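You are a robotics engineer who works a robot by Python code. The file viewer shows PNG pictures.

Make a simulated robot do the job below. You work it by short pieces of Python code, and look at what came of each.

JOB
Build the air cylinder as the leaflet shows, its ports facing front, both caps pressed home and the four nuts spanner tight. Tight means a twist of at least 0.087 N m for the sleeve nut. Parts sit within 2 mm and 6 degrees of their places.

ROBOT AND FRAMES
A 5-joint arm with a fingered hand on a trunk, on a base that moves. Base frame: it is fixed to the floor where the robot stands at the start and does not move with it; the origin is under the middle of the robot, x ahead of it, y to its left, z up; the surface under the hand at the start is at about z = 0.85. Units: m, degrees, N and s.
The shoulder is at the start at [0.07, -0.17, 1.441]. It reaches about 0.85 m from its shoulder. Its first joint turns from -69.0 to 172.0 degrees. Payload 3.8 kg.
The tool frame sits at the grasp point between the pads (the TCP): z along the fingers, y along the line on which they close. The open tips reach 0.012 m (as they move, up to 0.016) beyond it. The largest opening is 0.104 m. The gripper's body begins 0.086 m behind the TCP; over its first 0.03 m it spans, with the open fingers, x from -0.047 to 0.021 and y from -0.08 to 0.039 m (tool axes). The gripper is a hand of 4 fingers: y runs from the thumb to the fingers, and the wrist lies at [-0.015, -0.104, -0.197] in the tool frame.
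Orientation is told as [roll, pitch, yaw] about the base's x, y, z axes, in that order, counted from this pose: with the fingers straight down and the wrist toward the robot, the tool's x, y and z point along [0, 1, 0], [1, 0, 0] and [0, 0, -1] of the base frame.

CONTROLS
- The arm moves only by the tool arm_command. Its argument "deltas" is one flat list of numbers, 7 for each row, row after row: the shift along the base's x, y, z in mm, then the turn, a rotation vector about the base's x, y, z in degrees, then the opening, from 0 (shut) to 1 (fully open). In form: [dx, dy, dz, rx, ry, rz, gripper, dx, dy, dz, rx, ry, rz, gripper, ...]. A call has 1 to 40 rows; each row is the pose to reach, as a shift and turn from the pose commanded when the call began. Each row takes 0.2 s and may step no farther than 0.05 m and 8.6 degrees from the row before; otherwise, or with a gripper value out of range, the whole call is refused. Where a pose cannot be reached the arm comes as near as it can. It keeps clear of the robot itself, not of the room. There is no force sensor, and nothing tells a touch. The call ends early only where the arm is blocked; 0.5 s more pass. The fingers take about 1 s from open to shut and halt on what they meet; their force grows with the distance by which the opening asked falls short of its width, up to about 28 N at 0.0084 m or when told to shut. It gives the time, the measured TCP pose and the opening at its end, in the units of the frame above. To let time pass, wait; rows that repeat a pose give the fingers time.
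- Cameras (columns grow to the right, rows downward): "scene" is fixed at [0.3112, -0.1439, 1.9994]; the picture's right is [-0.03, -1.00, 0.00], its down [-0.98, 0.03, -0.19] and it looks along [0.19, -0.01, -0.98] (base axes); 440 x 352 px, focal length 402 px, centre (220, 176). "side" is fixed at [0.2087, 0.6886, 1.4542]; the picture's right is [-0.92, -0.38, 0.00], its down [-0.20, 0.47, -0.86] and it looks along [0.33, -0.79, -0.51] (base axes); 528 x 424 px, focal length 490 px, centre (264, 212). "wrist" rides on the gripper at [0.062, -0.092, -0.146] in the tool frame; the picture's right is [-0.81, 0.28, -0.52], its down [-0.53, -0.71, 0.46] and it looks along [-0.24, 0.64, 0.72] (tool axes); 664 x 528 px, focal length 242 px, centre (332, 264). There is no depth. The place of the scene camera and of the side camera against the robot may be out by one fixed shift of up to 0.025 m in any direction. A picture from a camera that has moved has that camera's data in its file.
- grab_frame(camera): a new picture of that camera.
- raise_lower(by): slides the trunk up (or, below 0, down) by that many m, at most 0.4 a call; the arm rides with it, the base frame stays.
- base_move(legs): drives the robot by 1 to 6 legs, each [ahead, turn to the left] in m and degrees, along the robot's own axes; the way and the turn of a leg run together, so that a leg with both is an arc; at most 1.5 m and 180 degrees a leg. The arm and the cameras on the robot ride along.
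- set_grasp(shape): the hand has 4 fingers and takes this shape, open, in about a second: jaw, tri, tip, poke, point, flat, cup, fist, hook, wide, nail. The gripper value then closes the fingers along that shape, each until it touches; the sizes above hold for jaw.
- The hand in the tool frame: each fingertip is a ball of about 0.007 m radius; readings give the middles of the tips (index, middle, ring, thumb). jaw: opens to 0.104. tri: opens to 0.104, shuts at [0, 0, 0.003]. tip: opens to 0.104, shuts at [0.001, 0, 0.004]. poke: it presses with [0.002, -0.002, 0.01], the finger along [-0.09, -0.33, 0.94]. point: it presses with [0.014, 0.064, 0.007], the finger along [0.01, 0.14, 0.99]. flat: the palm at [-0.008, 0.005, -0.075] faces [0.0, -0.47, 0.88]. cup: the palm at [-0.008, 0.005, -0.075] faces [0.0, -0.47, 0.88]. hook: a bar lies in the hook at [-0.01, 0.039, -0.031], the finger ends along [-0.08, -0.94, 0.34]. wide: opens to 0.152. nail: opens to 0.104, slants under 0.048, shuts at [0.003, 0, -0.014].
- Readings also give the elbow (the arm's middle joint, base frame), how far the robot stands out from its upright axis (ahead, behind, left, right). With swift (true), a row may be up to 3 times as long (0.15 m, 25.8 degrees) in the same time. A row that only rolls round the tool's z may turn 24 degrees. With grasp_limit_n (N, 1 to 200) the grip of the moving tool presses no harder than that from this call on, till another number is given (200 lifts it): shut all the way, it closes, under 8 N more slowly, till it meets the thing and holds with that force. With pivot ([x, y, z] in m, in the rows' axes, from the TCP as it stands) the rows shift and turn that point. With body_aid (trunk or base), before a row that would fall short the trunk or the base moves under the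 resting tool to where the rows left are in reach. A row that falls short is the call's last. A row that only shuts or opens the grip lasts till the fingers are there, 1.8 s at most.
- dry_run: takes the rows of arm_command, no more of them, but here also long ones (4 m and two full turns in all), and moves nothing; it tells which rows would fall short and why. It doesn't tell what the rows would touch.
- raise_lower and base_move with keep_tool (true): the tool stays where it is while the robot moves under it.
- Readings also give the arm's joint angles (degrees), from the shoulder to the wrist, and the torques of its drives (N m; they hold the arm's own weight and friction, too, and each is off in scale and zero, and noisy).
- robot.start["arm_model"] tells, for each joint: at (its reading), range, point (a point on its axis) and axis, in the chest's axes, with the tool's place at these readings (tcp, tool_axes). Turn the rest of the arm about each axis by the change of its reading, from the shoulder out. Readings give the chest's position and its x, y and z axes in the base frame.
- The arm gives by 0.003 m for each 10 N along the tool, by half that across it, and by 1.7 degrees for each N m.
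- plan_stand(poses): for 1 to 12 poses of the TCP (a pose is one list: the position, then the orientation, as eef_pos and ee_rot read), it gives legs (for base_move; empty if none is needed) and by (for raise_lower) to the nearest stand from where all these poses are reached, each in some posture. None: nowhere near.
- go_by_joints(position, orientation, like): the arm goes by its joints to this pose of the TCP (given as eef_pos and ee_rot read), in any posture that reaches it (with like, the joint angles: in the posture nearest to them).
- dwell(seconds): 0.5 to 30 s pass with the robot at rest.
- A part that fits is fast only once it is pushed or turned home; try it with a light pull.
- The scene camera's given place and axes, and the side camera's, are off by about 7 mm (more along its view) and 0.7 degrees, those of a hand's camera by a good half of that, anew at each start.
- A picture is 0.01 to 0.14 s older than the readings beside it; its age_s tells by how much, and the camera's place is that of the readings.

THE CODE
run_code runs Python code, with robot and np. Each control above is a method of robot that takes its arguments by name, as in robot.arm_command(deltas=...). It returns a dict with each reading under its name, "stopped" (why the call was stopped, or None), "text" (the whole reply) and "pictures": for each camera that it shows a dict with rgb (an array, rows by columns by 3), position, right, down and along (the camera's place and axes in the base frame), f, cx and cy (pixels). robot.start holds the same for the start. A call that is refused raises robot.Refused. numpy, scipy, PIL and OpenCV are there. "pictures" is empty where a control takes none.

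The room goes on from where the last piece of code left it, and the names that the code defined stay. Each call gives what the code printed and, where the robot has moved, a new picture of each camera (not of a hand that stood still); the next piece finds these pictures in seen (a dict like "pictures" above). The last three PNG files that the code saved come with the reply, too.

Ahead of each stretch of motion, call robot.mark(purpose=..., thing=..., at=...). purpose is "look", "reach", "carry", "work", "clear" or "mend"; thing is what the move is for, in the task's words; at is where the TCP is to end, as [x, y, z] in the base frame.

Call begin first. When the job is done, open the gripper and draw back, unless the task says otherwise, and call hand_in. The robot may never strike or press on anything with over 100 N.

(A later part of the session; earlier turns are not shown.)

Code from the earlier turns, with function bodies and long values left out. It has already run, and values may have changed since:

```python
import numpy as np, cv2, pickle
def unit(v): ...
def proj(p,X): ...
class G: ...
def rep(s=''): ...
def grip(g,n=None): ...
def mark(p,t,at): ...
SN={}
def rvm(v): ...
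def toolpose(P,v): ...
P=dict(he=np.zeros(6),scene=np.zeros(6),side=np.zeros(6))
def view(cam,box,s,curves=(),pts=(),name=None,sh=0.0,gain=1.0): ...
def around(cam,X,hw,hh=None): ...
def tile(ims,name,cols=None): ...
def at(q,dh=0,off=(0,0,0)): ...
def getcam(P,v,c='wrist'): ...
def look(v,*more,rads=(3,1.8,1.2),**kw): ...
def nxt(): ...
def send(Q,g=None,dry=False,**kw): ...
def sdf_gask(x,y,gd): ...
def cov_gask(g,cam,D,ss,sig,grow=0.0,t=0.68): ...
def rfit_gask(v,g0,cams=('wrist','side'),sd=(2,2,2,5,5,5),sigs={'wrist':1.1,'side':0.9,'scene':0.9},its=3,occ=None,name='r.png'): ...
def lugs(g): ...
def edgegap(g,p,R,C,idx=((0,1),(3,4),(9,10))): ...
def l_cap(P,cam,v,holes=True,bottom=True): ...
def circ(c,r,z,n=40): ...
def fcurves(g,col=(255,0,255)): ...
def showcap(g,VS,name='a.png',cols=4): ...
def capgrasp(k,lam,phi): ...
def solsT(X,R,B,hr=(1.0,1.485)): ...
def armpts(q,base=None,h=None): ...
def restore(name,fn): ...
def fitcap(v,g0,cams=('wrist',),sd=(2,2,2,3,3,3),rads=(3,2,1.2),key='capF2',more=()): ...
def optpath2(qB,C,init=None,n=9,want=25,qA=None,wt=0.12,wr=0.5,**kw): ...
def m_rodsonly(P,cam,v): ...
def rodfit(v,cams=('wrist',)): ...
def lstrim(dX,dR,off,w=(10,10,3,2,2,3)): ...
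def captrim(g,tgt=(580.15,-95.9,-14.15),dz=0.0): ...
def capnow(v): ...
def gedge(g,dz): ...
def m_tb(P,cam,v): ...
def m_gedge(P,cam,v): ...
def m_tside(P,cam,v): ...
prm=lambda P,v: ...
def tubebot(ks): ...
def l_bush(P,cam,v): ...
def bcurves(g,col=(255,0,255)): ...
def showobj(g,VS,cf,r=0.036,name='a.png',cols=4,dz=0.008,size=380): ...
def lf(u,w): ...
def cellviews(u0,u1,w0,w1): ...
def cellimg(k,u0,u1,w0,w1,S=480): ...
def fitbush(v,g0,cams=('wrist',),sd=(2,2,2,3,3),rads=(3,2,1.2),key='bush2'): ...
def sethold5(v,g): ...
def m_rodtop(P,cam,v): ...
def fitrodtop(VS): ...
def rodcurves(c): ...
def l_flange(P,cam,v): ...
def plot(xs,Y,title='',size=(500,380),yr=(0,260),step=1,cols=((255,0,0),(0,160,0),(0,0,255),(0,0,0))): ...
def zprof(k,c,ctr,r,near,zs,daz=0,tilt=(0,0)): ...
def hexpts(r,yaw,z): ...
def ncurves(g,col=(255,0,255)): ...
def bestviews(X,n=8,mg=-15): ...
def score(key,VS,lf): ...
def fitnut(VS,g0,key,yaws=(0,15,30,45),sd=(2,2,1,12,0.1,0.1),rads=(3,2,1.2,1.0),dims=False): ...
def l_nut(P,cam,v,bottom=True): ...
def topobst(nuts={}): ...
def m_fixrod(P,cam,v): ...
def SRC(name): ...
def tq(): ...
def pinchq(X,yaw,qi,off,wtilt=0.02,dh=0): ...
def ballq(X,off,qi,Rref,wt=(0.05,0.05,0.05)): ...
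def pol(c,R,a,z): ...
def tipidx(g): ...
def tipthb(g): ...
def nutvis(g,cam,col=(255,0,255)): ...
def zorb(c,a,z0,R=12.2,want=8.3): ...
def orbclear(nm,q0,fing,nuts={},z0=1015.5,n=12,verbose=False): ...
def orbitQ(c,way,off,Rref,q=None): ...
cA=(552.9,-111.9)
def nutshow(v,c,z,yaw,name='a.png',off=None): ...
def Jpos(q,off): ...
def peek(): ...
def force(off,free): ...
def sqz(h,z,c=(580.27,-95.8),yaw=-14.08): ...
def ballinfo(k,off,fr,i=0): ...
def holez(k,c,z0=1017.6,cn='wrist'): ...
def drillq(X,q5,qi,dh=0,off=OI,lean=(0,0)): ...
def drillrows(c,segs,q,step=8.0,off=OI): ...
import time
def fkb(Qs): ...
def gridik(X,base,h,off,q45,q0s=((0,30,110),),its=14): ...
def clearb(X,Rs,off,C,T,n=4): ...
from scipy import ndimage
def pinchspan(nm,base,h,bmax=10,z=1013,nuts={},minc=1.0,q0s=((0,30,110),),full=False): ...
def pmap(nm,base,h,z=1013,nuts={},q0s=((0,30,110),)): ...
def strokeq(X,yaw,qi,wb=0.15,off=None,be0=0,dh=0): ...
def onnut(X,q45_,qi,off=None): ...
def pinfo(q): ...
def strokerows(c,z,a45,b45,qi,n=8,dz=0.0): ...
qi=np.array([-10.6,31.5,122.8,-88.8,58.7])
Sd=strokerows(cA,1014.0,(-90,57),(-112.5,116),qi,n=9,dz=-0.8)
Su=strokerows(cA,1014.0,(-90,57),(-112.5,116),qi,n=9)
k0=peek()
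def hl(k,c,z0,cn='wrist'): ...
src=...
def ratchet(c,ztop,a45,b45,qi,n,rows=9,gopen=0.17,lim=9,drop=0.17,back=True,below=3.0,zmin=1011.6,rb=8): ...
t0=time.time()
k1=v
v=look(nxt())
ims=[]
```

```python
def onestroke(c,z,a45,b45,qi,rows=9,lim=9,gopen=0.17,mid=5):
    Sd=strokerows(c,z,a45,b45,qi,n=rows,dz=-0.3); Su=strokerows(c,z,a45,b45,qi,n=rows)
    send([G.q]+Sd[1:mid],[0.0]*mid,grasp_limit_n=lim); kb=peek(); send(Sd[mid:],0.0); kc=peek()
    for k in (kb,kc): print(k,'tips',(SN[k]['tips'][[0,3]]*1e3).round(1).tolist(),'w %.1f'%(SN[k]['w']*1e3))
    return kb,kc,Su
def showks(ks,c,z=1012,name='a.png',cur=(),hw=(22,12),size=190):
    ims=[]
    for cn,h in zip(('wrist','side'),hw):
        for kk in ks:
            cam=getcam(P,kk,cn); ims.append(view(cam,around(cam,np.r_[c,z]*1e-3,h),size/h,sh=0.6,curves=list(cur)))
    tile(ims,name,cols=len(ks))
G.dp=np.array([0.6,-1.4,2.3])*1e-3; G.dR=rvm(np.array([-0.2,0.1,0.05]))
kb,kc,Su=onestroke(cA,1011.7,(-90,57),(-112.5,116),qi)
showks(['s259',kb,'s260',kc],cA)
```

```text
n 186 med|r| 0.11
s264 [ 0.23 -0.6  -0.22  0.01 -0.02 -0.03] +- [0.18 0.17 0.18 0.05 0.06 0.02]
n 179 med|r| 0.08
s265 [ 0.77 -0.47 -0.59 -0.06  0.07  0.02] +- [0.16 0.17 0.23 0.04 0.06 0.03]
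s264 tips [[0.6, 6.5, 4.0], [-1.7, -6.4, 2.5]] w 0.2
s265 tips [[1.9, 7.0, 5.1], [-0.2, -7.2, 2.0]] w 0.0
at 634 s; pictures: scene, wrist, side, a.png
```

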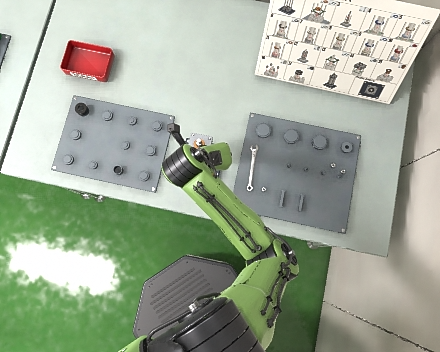

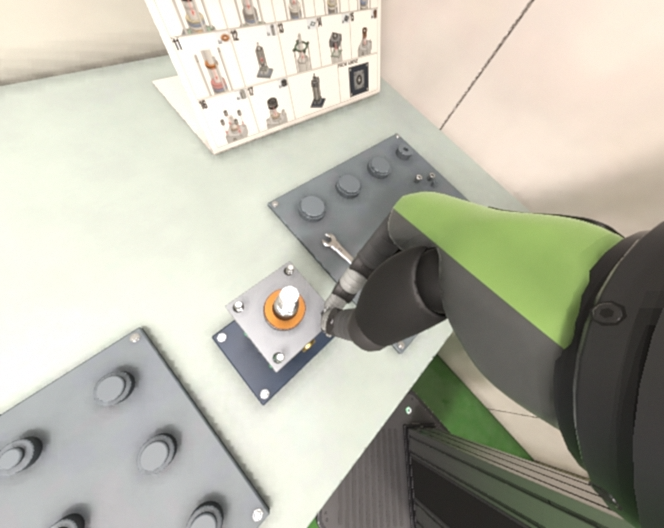

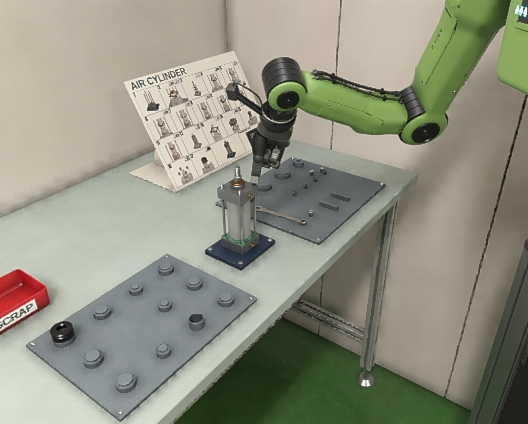

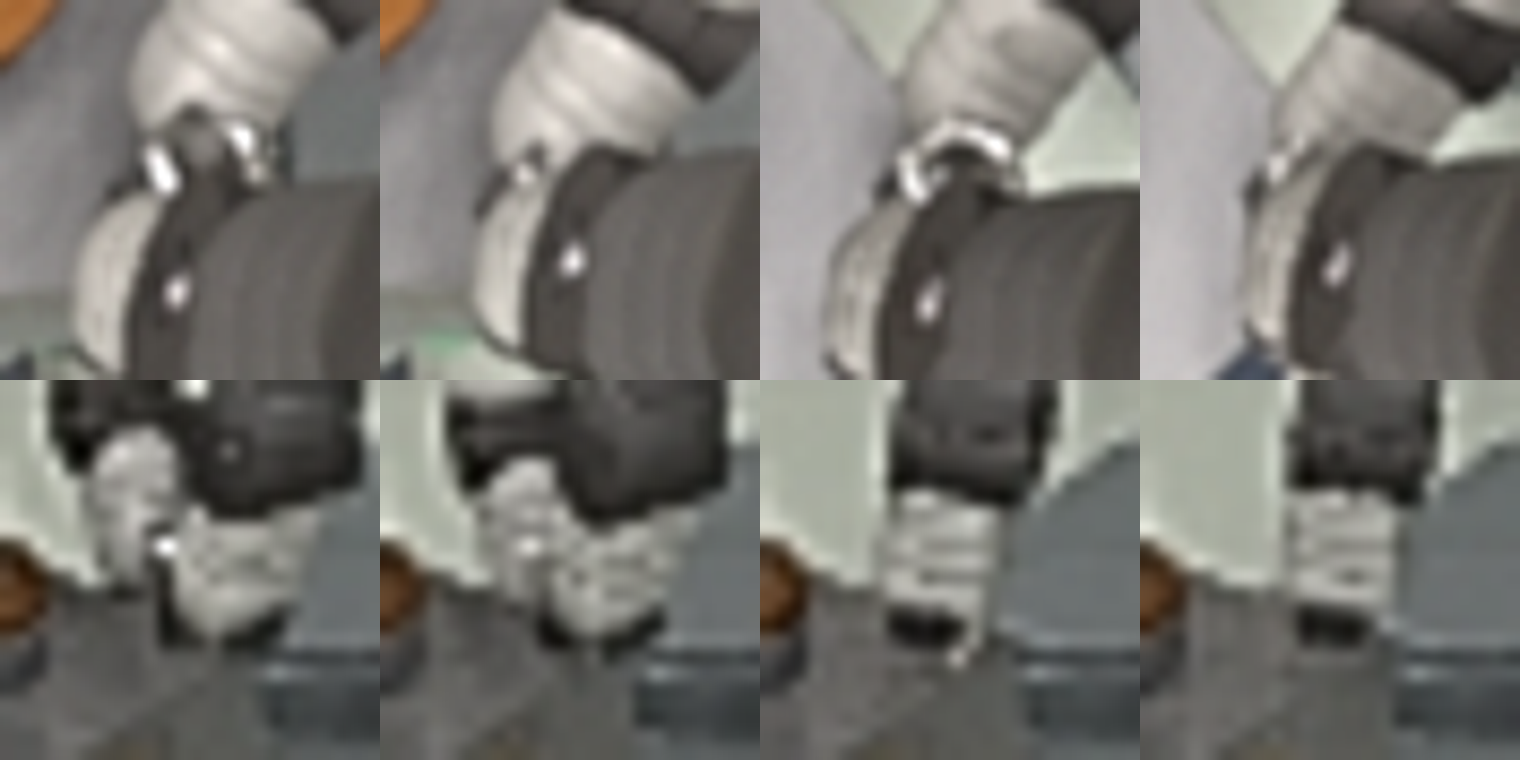

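```python
send([G.q]+Su[-2::-1],[0.17]*len(Su)); k1=v; v=look(nxt()); print(hl(v,cA,1014.5),holez(v,cA,1014.3))
showks(['s261','s262',k1,v],cA,1010,cur=[circ0(cA,3.08,1014.1,24)*1e-3])
```

```text
n 216 med|r| 0.11
s266 [ 0.54 -0.53 -0.7   0.04 -0.07 -0.  ] +- [0.18 0.11 0.15 0.03 0.06 0.03]
corr mm [ 0.62 -1.24  2.57] deg [-0.24  0.05  0.21]
1014.4 (np.float64(1014.5999999999958), 0.6164783342181941)
at 637 s; pictures: scene, wrist, side, a.png
```

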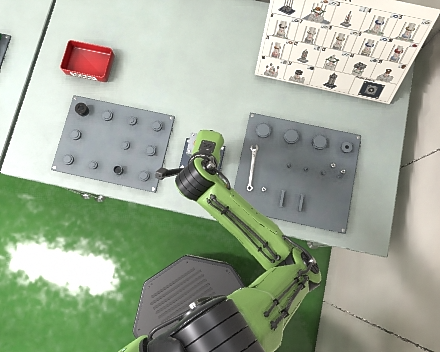

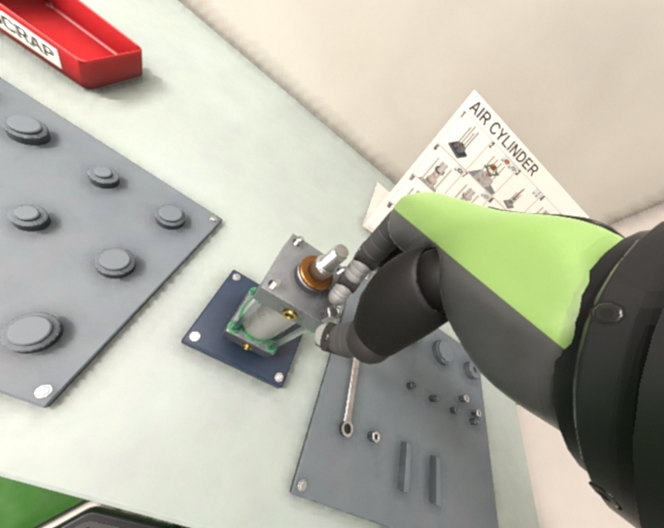

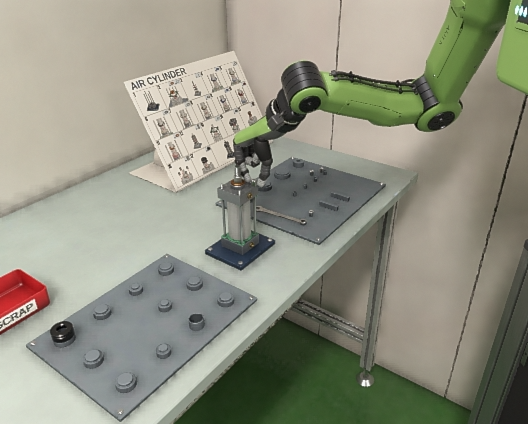

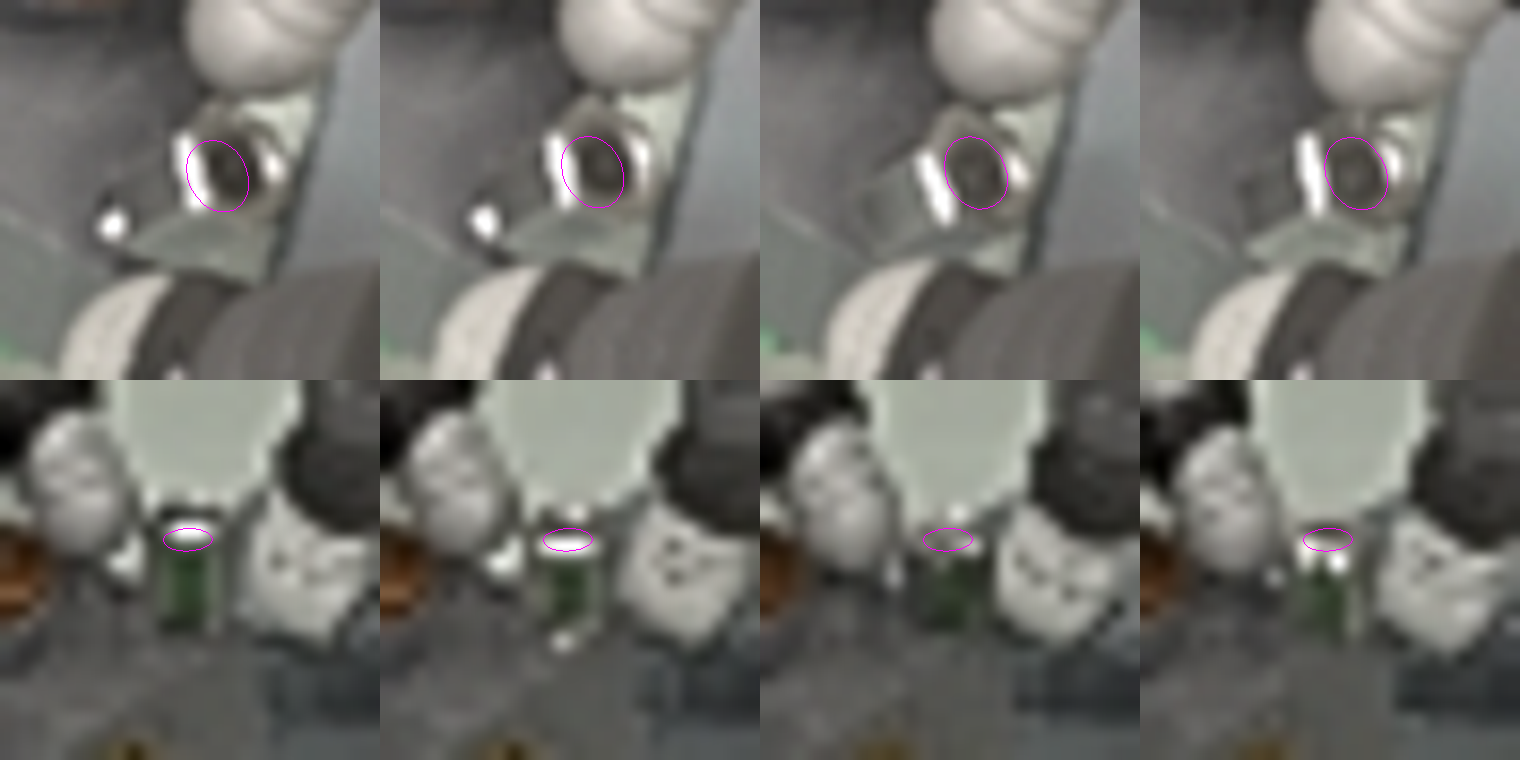

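```python
def onestroke(c,z,a45,b45,qi,rows=9,lim=9,gopen=0.17,mid=5,gc=0.05,back=True):
    Sd=strokerows(c,z,a45,b45,qi,n=rows,dz=-0.3); Su=strokerows(c,z,a45,b45,qi,n=rows)
    send([G.q]+Sd[1:mid],[gc]*mid,grasp_limit_n=lim); kb=peek(); send(Sd[mid:],gc); kc=peek()
    for k in (kb,kc): print(k,'tips',(SN[k]['tips'][[0,3]]*1e3).round(1).tolist(),'w %.1f'%(SN[k]['w']*1e3))
    if back: send([G.q]+Su[-2::-1],[gopen]*len(Su))
    return kb,kc,Su
G.dp=np.array([0.6,-1.4,2.3])*1e-3; G.dR=rvm(np.array([-0.2,0.1,0.05]))
k1=v; kb,kc,Su=onestroke(cA,1011.5,(-90,57),(-112.5,116),qi); v=peek(); print(hl(v,cA,1014.5),holez(v,cA,1014.3))
showks([k1,kb,kc,v],cA,1010)
```

```text
n 191 med|r| 0.12
s267 [-0.02 -0.8  -0.47 -0.01  0.03 -0.07] +- [0.18 0.16 0.17 0.05 0.06 0.02]
n 151 med|r| 0.30
s268 [ 0.36  0.59  1.67 -0.06  0.16  0.14] +- [0.15 0.2  0.3  0.05 0.05 0.03]
s267 tips [[0.6, 7.2, 2.3], [0.7, -8.9, 1.1]] w 8.2
s268 tips [[1.3, 7.9, 2.3], [-1.2, -6.8, 2.0]] w 5.9
n 211 med|r| 0.11
s269 [-0.07 -1.07 -0.64 -0.21  0.04  0.07] +- [0.18 0.11 0.15 0.03 0.06 0.03]
1014.28 (np.float64(1014.3199999999961), -0.8005399274246019)
at 643 s; pictures: scene, wrist, side, a.png
```

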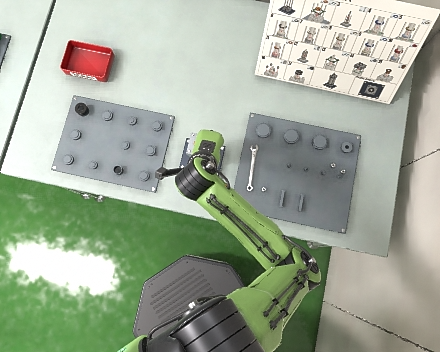

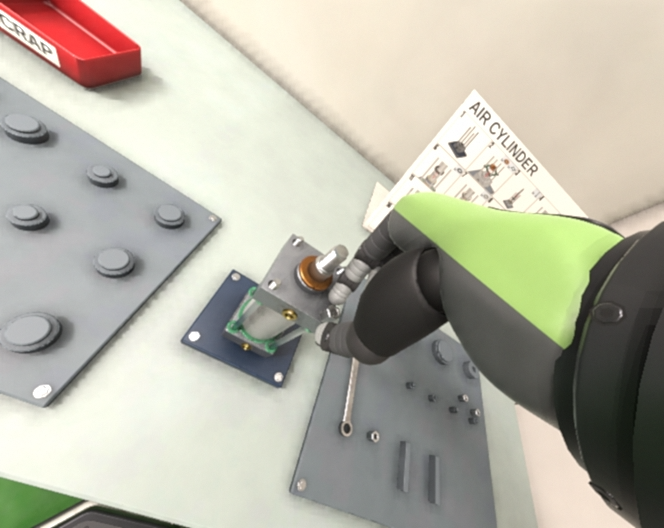

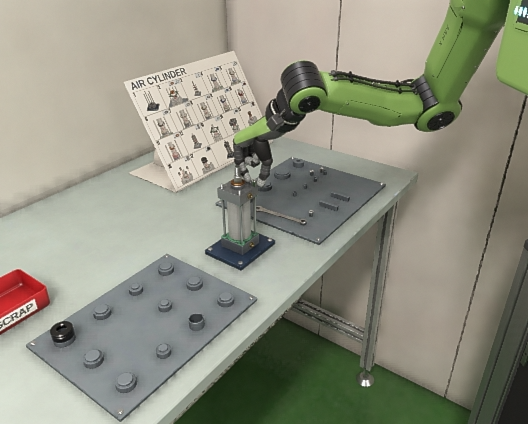

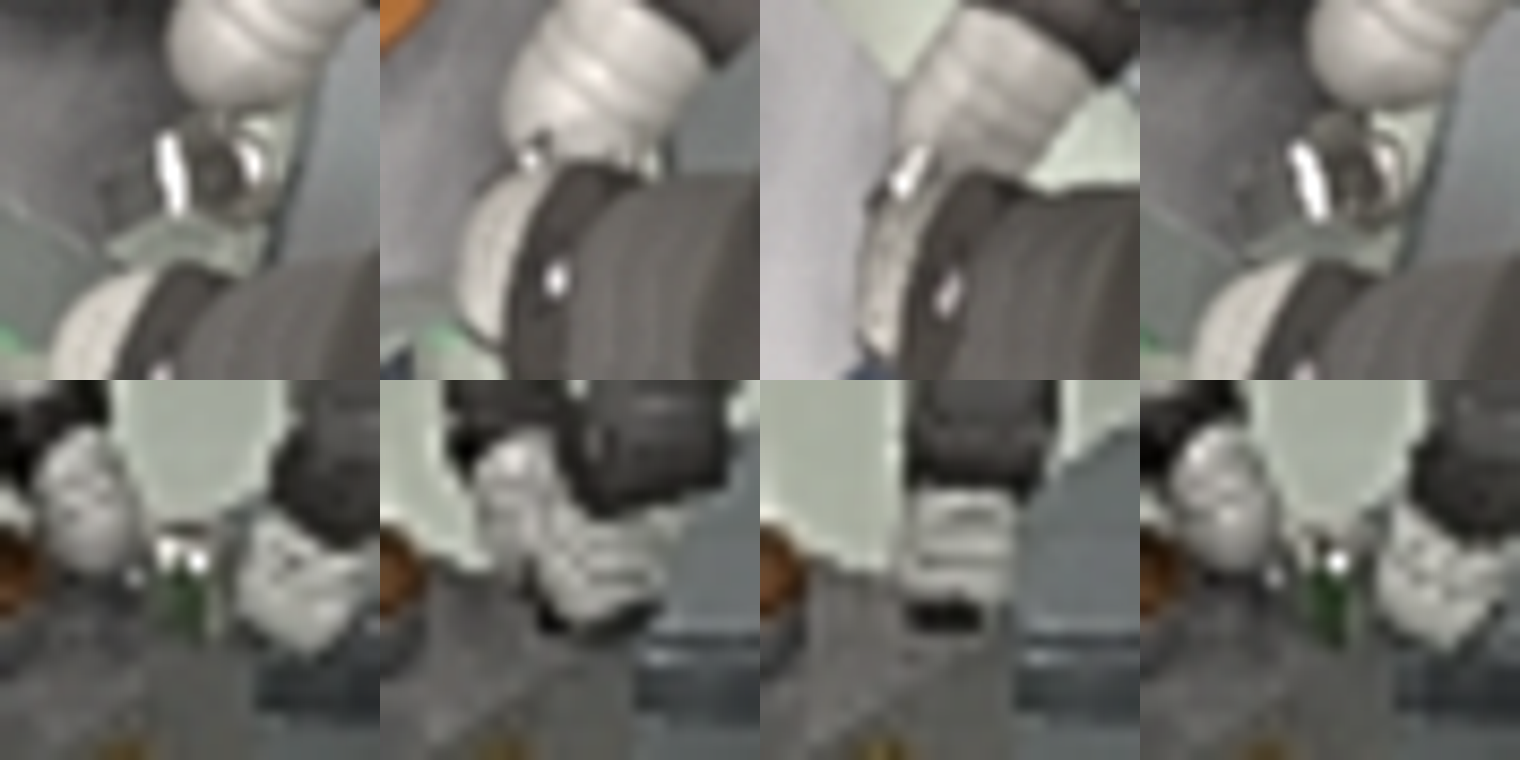

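```python
k1=v; send([strokerows(cA,1009.9,(-90,57),(-112.5,116),qi)[0]],0.17)
kb,kc,Su=onestroke(cA,1009.9,(-90,57),(-112.5,116),qi,back=False)
showks(['s259',kb,'s260',kc],cA,1010)
for kk in (kb,kc): p,R=toolpose(P,kk); print(kk,(p*1e3+SN[kk]['tips'][[0,3]]*1e3@R.T).round(1).tolist())
```

```text
n 191 med|r| 0.15
s270 [ 0.49 -0.22 -0.23 -0.06 -0.02  0.02] +- [0.17 0.17 0.17 0.05 0.06 0.02]
n 179 med|r| 0.07
s271 [ 0.71 -0.24  0.09 -0.13 -0.04 -0.01] +- [0.17 0.16 0.23 0.04 0.06 0.03]
s270 tips [[1.9, 7.1, 2.8], [-0.8, -6.9, 1.7]] w 6.3
s271 tips [[1.8, 8.1, 2.8], [0.1, -7.7, 1.6]] w 6.4
s270 [[559.3, -115.3, 1010.0], [547.1, -108.3, 1012.3]]
s271 [[554.2, -119.0, 1010.4], [548.9, -104.7, 1014.9]]
at 648 s; pictures: scene, wrist, side, a.png
```

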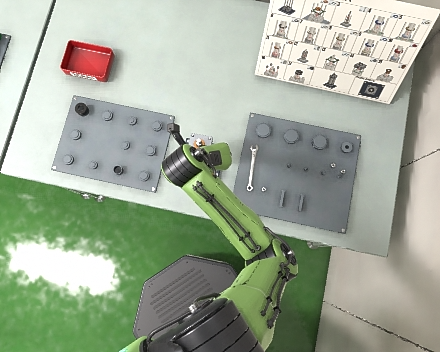

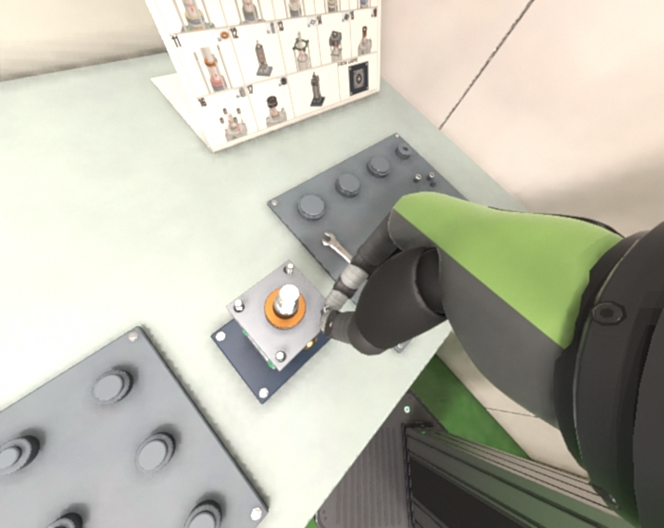

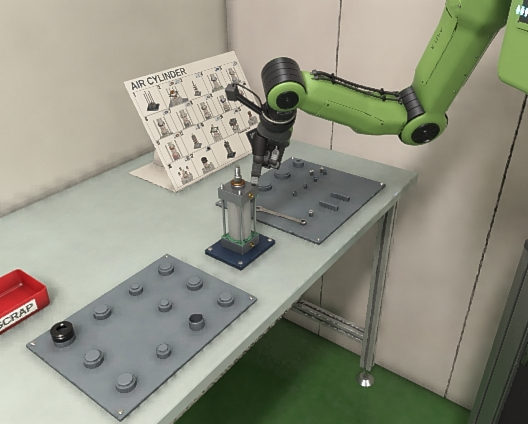

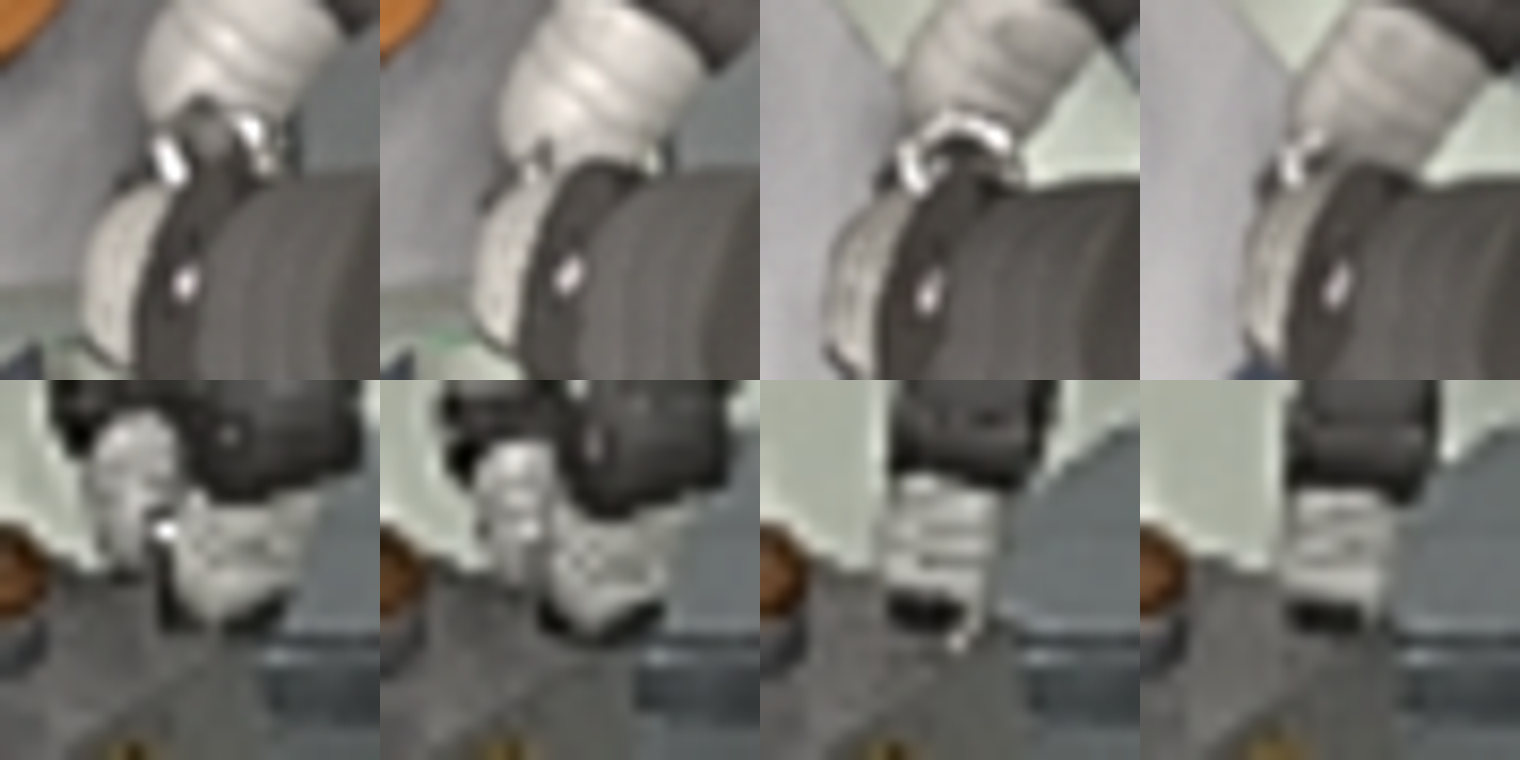

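```python
send([G.q],[0.2]); k1=peek()
a2=(-101.5,87); Sd=strokerows(cA,1010.3,a2,(-112.5,116),qi,n=5); print(pinfo(Sd[0]),pinfo(Sd[-1]))
send(Sd[-2::-1],0.2); grip(0.06,9); send(Sd[1:],0.06); kc=peek(); print(SN[kc]['tips'][[0,3]]*1e3,G.w); send([G.q],[0.2]); k2=peek()
showks([k1,kc,k2],cA,1012,size=230,hw=(18,12))
```

```text
n 176 med|r| 0.09
s272 [-0.16 -0.39 -0.88 -0.05  0.13 -0.03] +- [0.14 0.15 0.22 0.04 0.05 0.03]
[-45.6675  -7.2544   8.6104] [-76.8092 -13.9826  13.5683]
n 181 med|r| 0.09
s273 [ 0.25 -0.23  0.21 -0.17  0.1   0.23] +- [0.15 0.16 0.23 0.04 0.05 0.03]
[[ 1.6  7.6  3.5]
 [-1.8 -7.6  1.7]] 0.0084
n 179 med|r| 0.10
s274 [ 0.32 -0.99 -0.35 -0.15  0.13  0.01] +- [0.15 0.15 0.23 0.04 0.05 0.03]
at 655 s; pictures: scene, wrist, side, a.png
```

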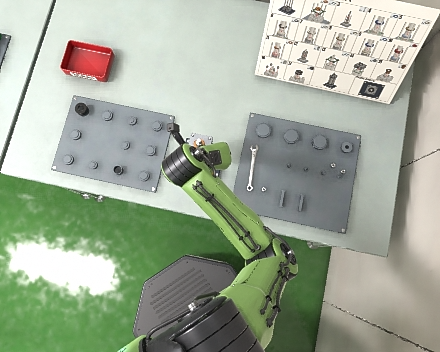

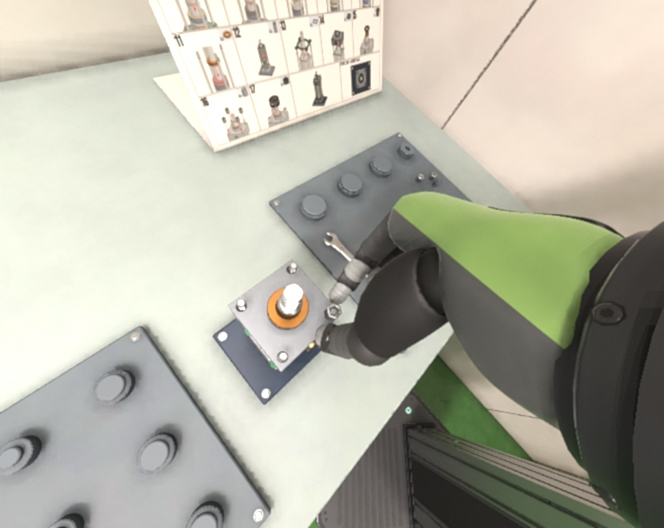

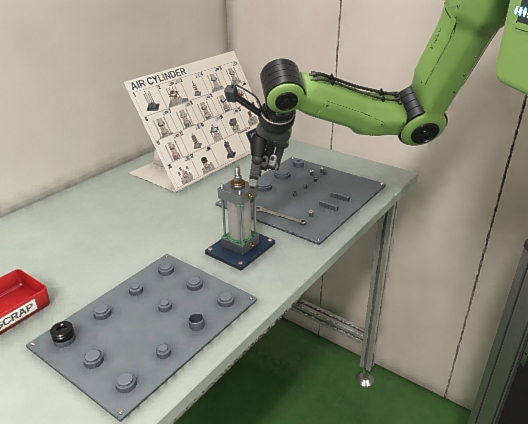

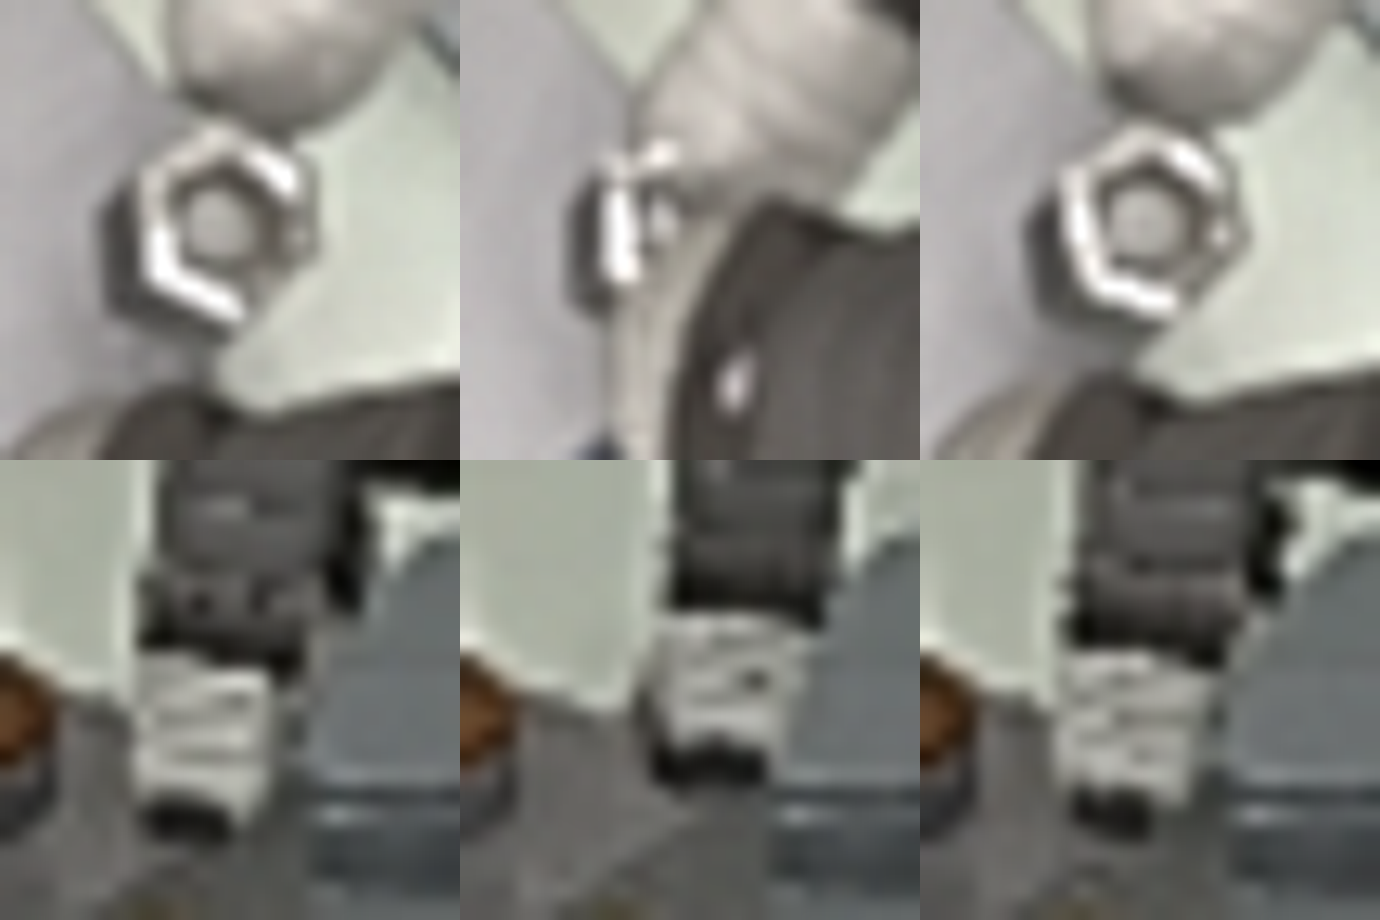

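```python
src='''
def hexyaw(k,c,z,cn='wrist',show=None):
    """flats' normal yaw (mod 60) from the sixfold pattern of the top's rim"""
    cam=getcam(P,k,cn); a=cam['rgb'].astype(float).mean(2); best=[]
    for dx in np.arange(-0.9,0.91,0.3):
      for dy in np.arange(-0.9,0.91,0.3):
        for y in np.arange(0,60,2.0):
            s=np.array([-2.2,-1.1,0,1.1,2.2]); X=[]
            for j in range(6):
                n=np.array([np.cos(np.radians(y+60*j)),np.sin(np.radians(y+60*j))]); t=np.array([-n[1],n[0]])
                for r in (4.3,5.7): X.append(np.c_[np.array(c)+[dx,dy]+r*n+s[:,None]*t,np.full(5,z-0.2)])
            val=ndimage.map_coordinates(a,(proj(cam,np.concatenate(X)*1e-3)-0.5)[:,::-1].T,order=1).reshape(6,2,5); best.append((np.abs((val[:,0]-val[:,1]).mean(1)).sum(),y,dx,dy))
    b=max(best); return (b[1]+30)%60-30,round(b[2],1),round(b[3],1),round(b[0])
'''
open('lib57.py','w').write(src); exec(src)
ims=[]
for k in (k1,k2,'s266','s269'):
    y=hexyaw(k,cA,1014.1); print(k,y); cam=getcam(P,k,'wrist'); ims.append(view(cam,around(cam,np.r_[cA,1012]*1e-3,14),190/14,sh=0.6,curves=nutvis(np.r_[cA[0]+y[1],cA[1]+y[2],1014.1,y[0],0,0],cam)))
tile(ims,'a.png')
```

```text
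s272 (np.float64(-20.0), np.float64(0.3), np.float64(-0.0), 390)
s274 (np.float64(-14.0), np.float64(0.6), np.float64(-0.0), 399)
s266 (np.float64(-30.0), np.float64(-0.3), np.float64(0.3), 229)
s269 (np.float64(-12.0), np.float64(-0.0), np.float64(0.6), 212)
at 655 s; pictures: a.png
```

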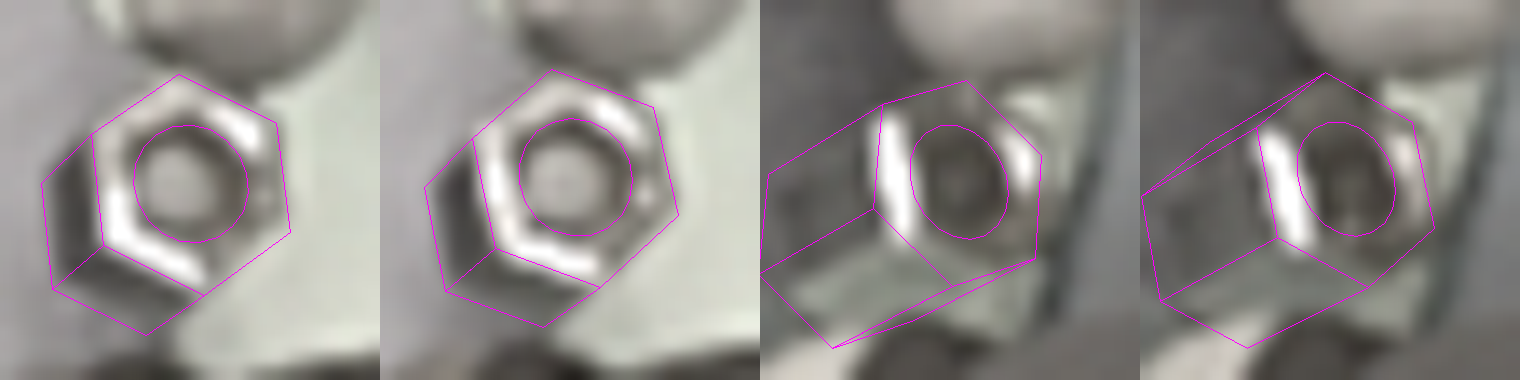

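```python
Su=strokerows(cA,1010.3,(-90,57),(-112.5,116),qi); send(Su[-2::-1],0.2)
Sd=strokerows(cA,1010.3,(-90,57),a2,qi,n=5); send([G.q]+Sd[1:],[0.07]*6,grasp_limit_n=9); print(G.w,np.array(G.r['fingertips'])[[0,3]]*1e3); send([G.q],[0.2]); k2=peek()
y=hexyaw(k2,cA,1014.1); print(y,hl(k2,cA,1014.2),holez(k2,cA,1014.2)); cam=getcam(P,k2,'wrist')
tile([view(cam,around(cam,np.r_[cA,1012]*1e-3,16),250/16,sh=0.6,curves=c_) for c_ in ([],nutvis(np.r_[cA[0]+y[1],cA[1]+y[2],1014.1,y[0],0,0],cam))],'a.png')
```

```text
Traceback (most recent call last):
  File "code423", line 1, in <module>
    Su=strokerows(cA,1010.3,(-90,57),(-112.5,116),qi); send(Su[-2::-1],0.2)
                                                       ~~~~^^^^^^^^^^^^^^^^
Refused: row 2 steps farther than a row can; nothing moved
at 655 s; pictures: scene, wrist, side
```

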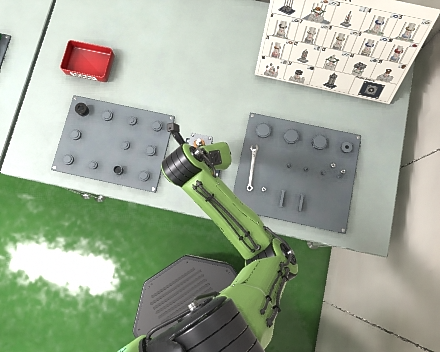

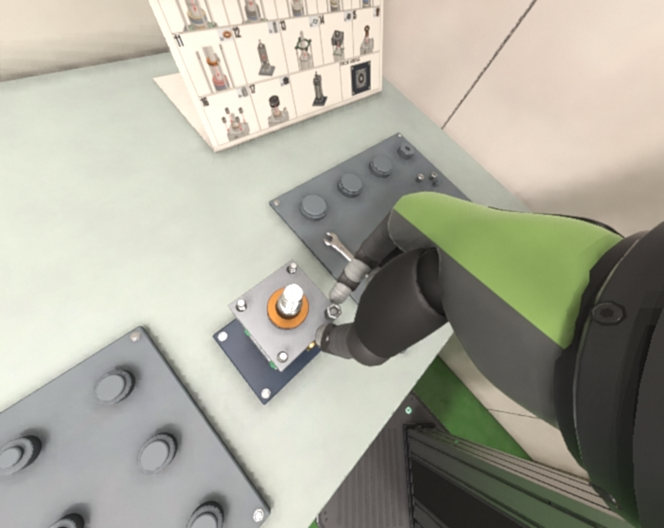

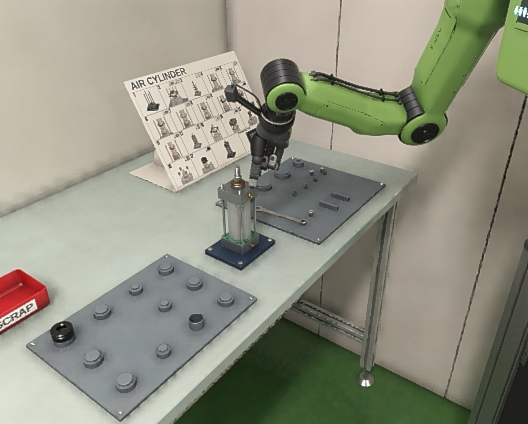

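```python
Su=strokerows(cA,1010.3,(-90,57),(-112.5,116),qi,n=9); send(Su[-2::-1],0.2)
Sd=strokerows(cA,1010.3,(-90,57),a2,qi,n=5); send([G.q]+Sd[1:],[0.07]*6,grasp_limit_n=9); print(G.w,np.array(G.r['fingertips'])[[0,3]]*1e3); send([G.q],[0.2]); k2=peek()
y=hexyaw(k2,cA,1014.1); print(y,hl(k2,cA,1014.2),holez(k2,cA,1014.2)); cam=getcam(P,k2,'wrist')
tile([view(cam,around(cam,np.r_[cA,1012]*1e-3,16),250/16,sh=0.6,curves=c_) for c_ in ([],nutvis(np.r_[cA[0]+y[1],cA[1]+y[2],1014.1,y[0],0,0],cam))],'a.png')
```

```text
0.0075 [[ 1.3  9.3  4.5]
 [-0.8 -9.9  1.8]]
n 179 med|r| 0.14
s275 [ 0.23 -0.36  0.32 -0.1  -0.07  0.07] +- [0.18 0.17 0.18 0.05 0.06 0.02]
(np.float64(26.0), np.float64(-0.0), np.float64(0.3), 242) 1015.06 (np.float64(1012.179999999998), -0.8835001879402689)
at 660 s; pictures: scene, wrist, side, a.png
```

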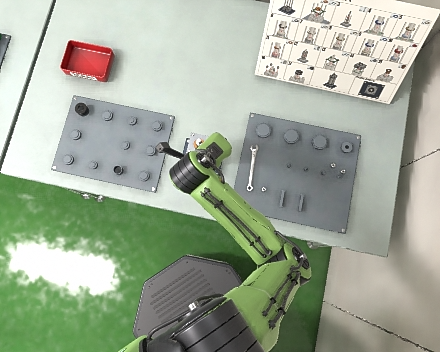

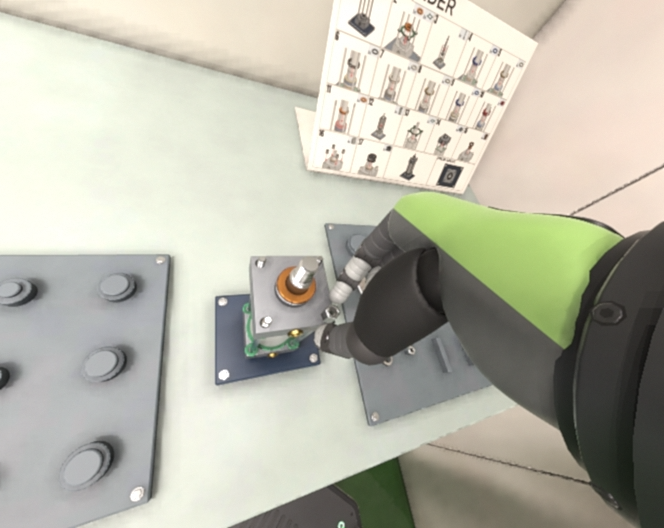

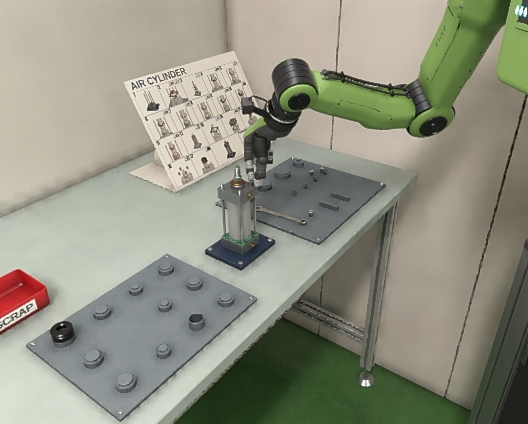

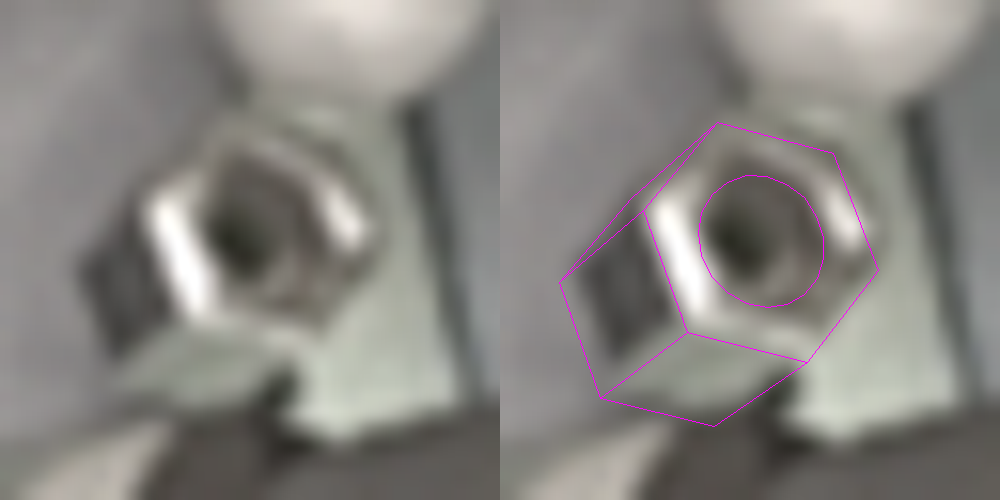

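```python
Sd=strokerows(cA,1010.3,a2,(-112.5,116),qi,n=5); send([G.q]+Sd[1:],[0.07]*6); print(G.w,np.array(G.r['fingertips'])[[0,3]]*1e3); send([G.q],[0.2]); k2=peek()
def yawshow(k,c,z=1014.1):
    y=hexyaw(k,c,z); print(k,'hex',y); cam=getcam(P,k,'wrist')
    tile([view(cam,around(cam,np.r_[c,z-2]*1e-3,16),220/16,sh=0.6,curves=c_) for c_ in ([],nutvis(np.r_[c[0]+y[1],c[1]+y[2],z,y[0],0,0],cam))],'a.png'); return y
yawshow(k2,cA)
```

```text
0.0058 [[ 1.7  8.5  3.7]
 [ 0.  -7.5  1.3]]
n 181 med|r| 0.09
s276 [ 0.32  0.16 -0.71 -0.09 -0.18 -0.06] +- [0.15 0.15 0.22 0.04 0.05 0.03]
s276 hex (np.float64(-14.0), np.float64(-0.3), np.float64(0.3), 382)
at 664 s; pictures: scene, wrist, side, a.png
```

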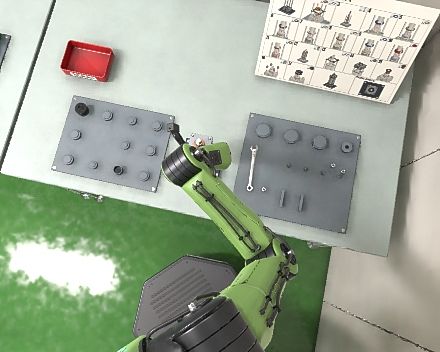

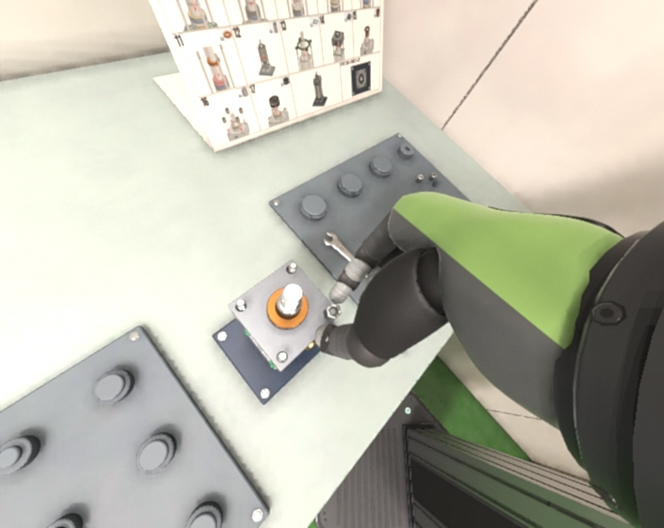

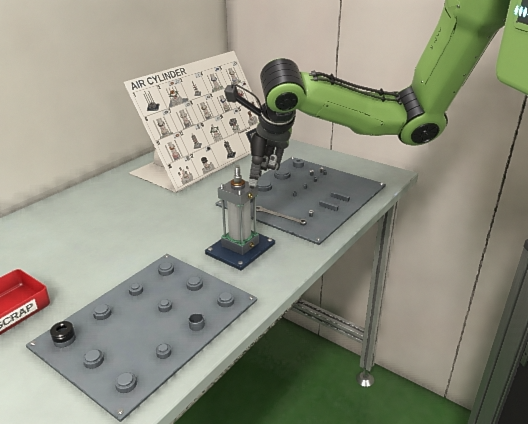

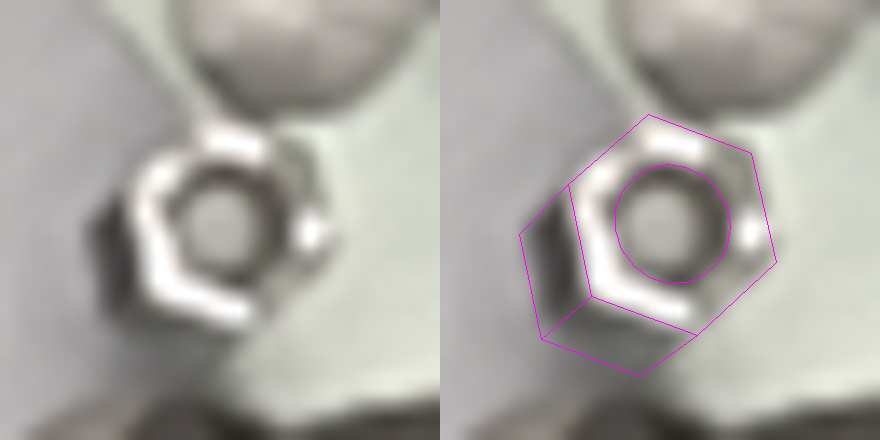

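```python
src='''
def cycles(c,zs,a45,b45,qi,rows=9,gc=0.06,gopen=0.18,lim=9,first_back=True):
    """for each z: (swing back open,) shut, stroke, open; the hand ends open at the stroke's end"""
    Q=[]; gs=[]; qcur=G.q.copy()
    for i,z in enumerate(zs):
        Sd=strokerows(c,z,a45,b45,qi,n=rows,dz=-0.2); Su=strokerows(c,z,a45,b45,qi,n=rows)
        if i or first_back: Q+=Su[-2::-1]; gs+=[gopen]*rows; qcur=Su[0]
        Q+=[qcur]+Sd[1:]+[Sd[-1]]; gs+=[gc]*(rows+1)+[gopen]; qcur=Sd[-1]
        if len(Q)+2*rows+2>40 or i==len(zs)-1:
            r=send(Q,gs,grasp_limit_n=lim); Q=[]; gs=[]
            if r['stopped']: print('STOPPED',r['stopped']); return False
    return True
'''
open('lib58.py','w').write(src); exec(src)
cycles(cA,[1010.2,1010.1],(-90,57),(-112.5,116),qi); k2=peek(); yawshow(k2,cA)
g=fitcap([(k2,'wrist'),(k2,'side')],P['capF2'].copy(),'capF3') if False else None
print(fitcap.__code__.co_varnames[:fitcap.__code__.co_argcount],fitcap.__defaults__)
```

```text
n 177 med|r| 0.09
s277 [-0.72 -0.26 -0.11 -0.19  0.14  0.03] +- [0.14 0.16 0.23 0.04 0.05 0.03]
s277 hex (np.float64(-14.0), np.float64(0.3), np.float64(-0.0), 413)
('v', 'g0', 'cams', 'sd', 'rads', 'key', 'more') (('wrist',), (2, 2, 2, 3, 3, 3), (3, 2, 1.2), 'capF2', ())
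at 674 s; pictures: scene, wrist, side, a.png
```

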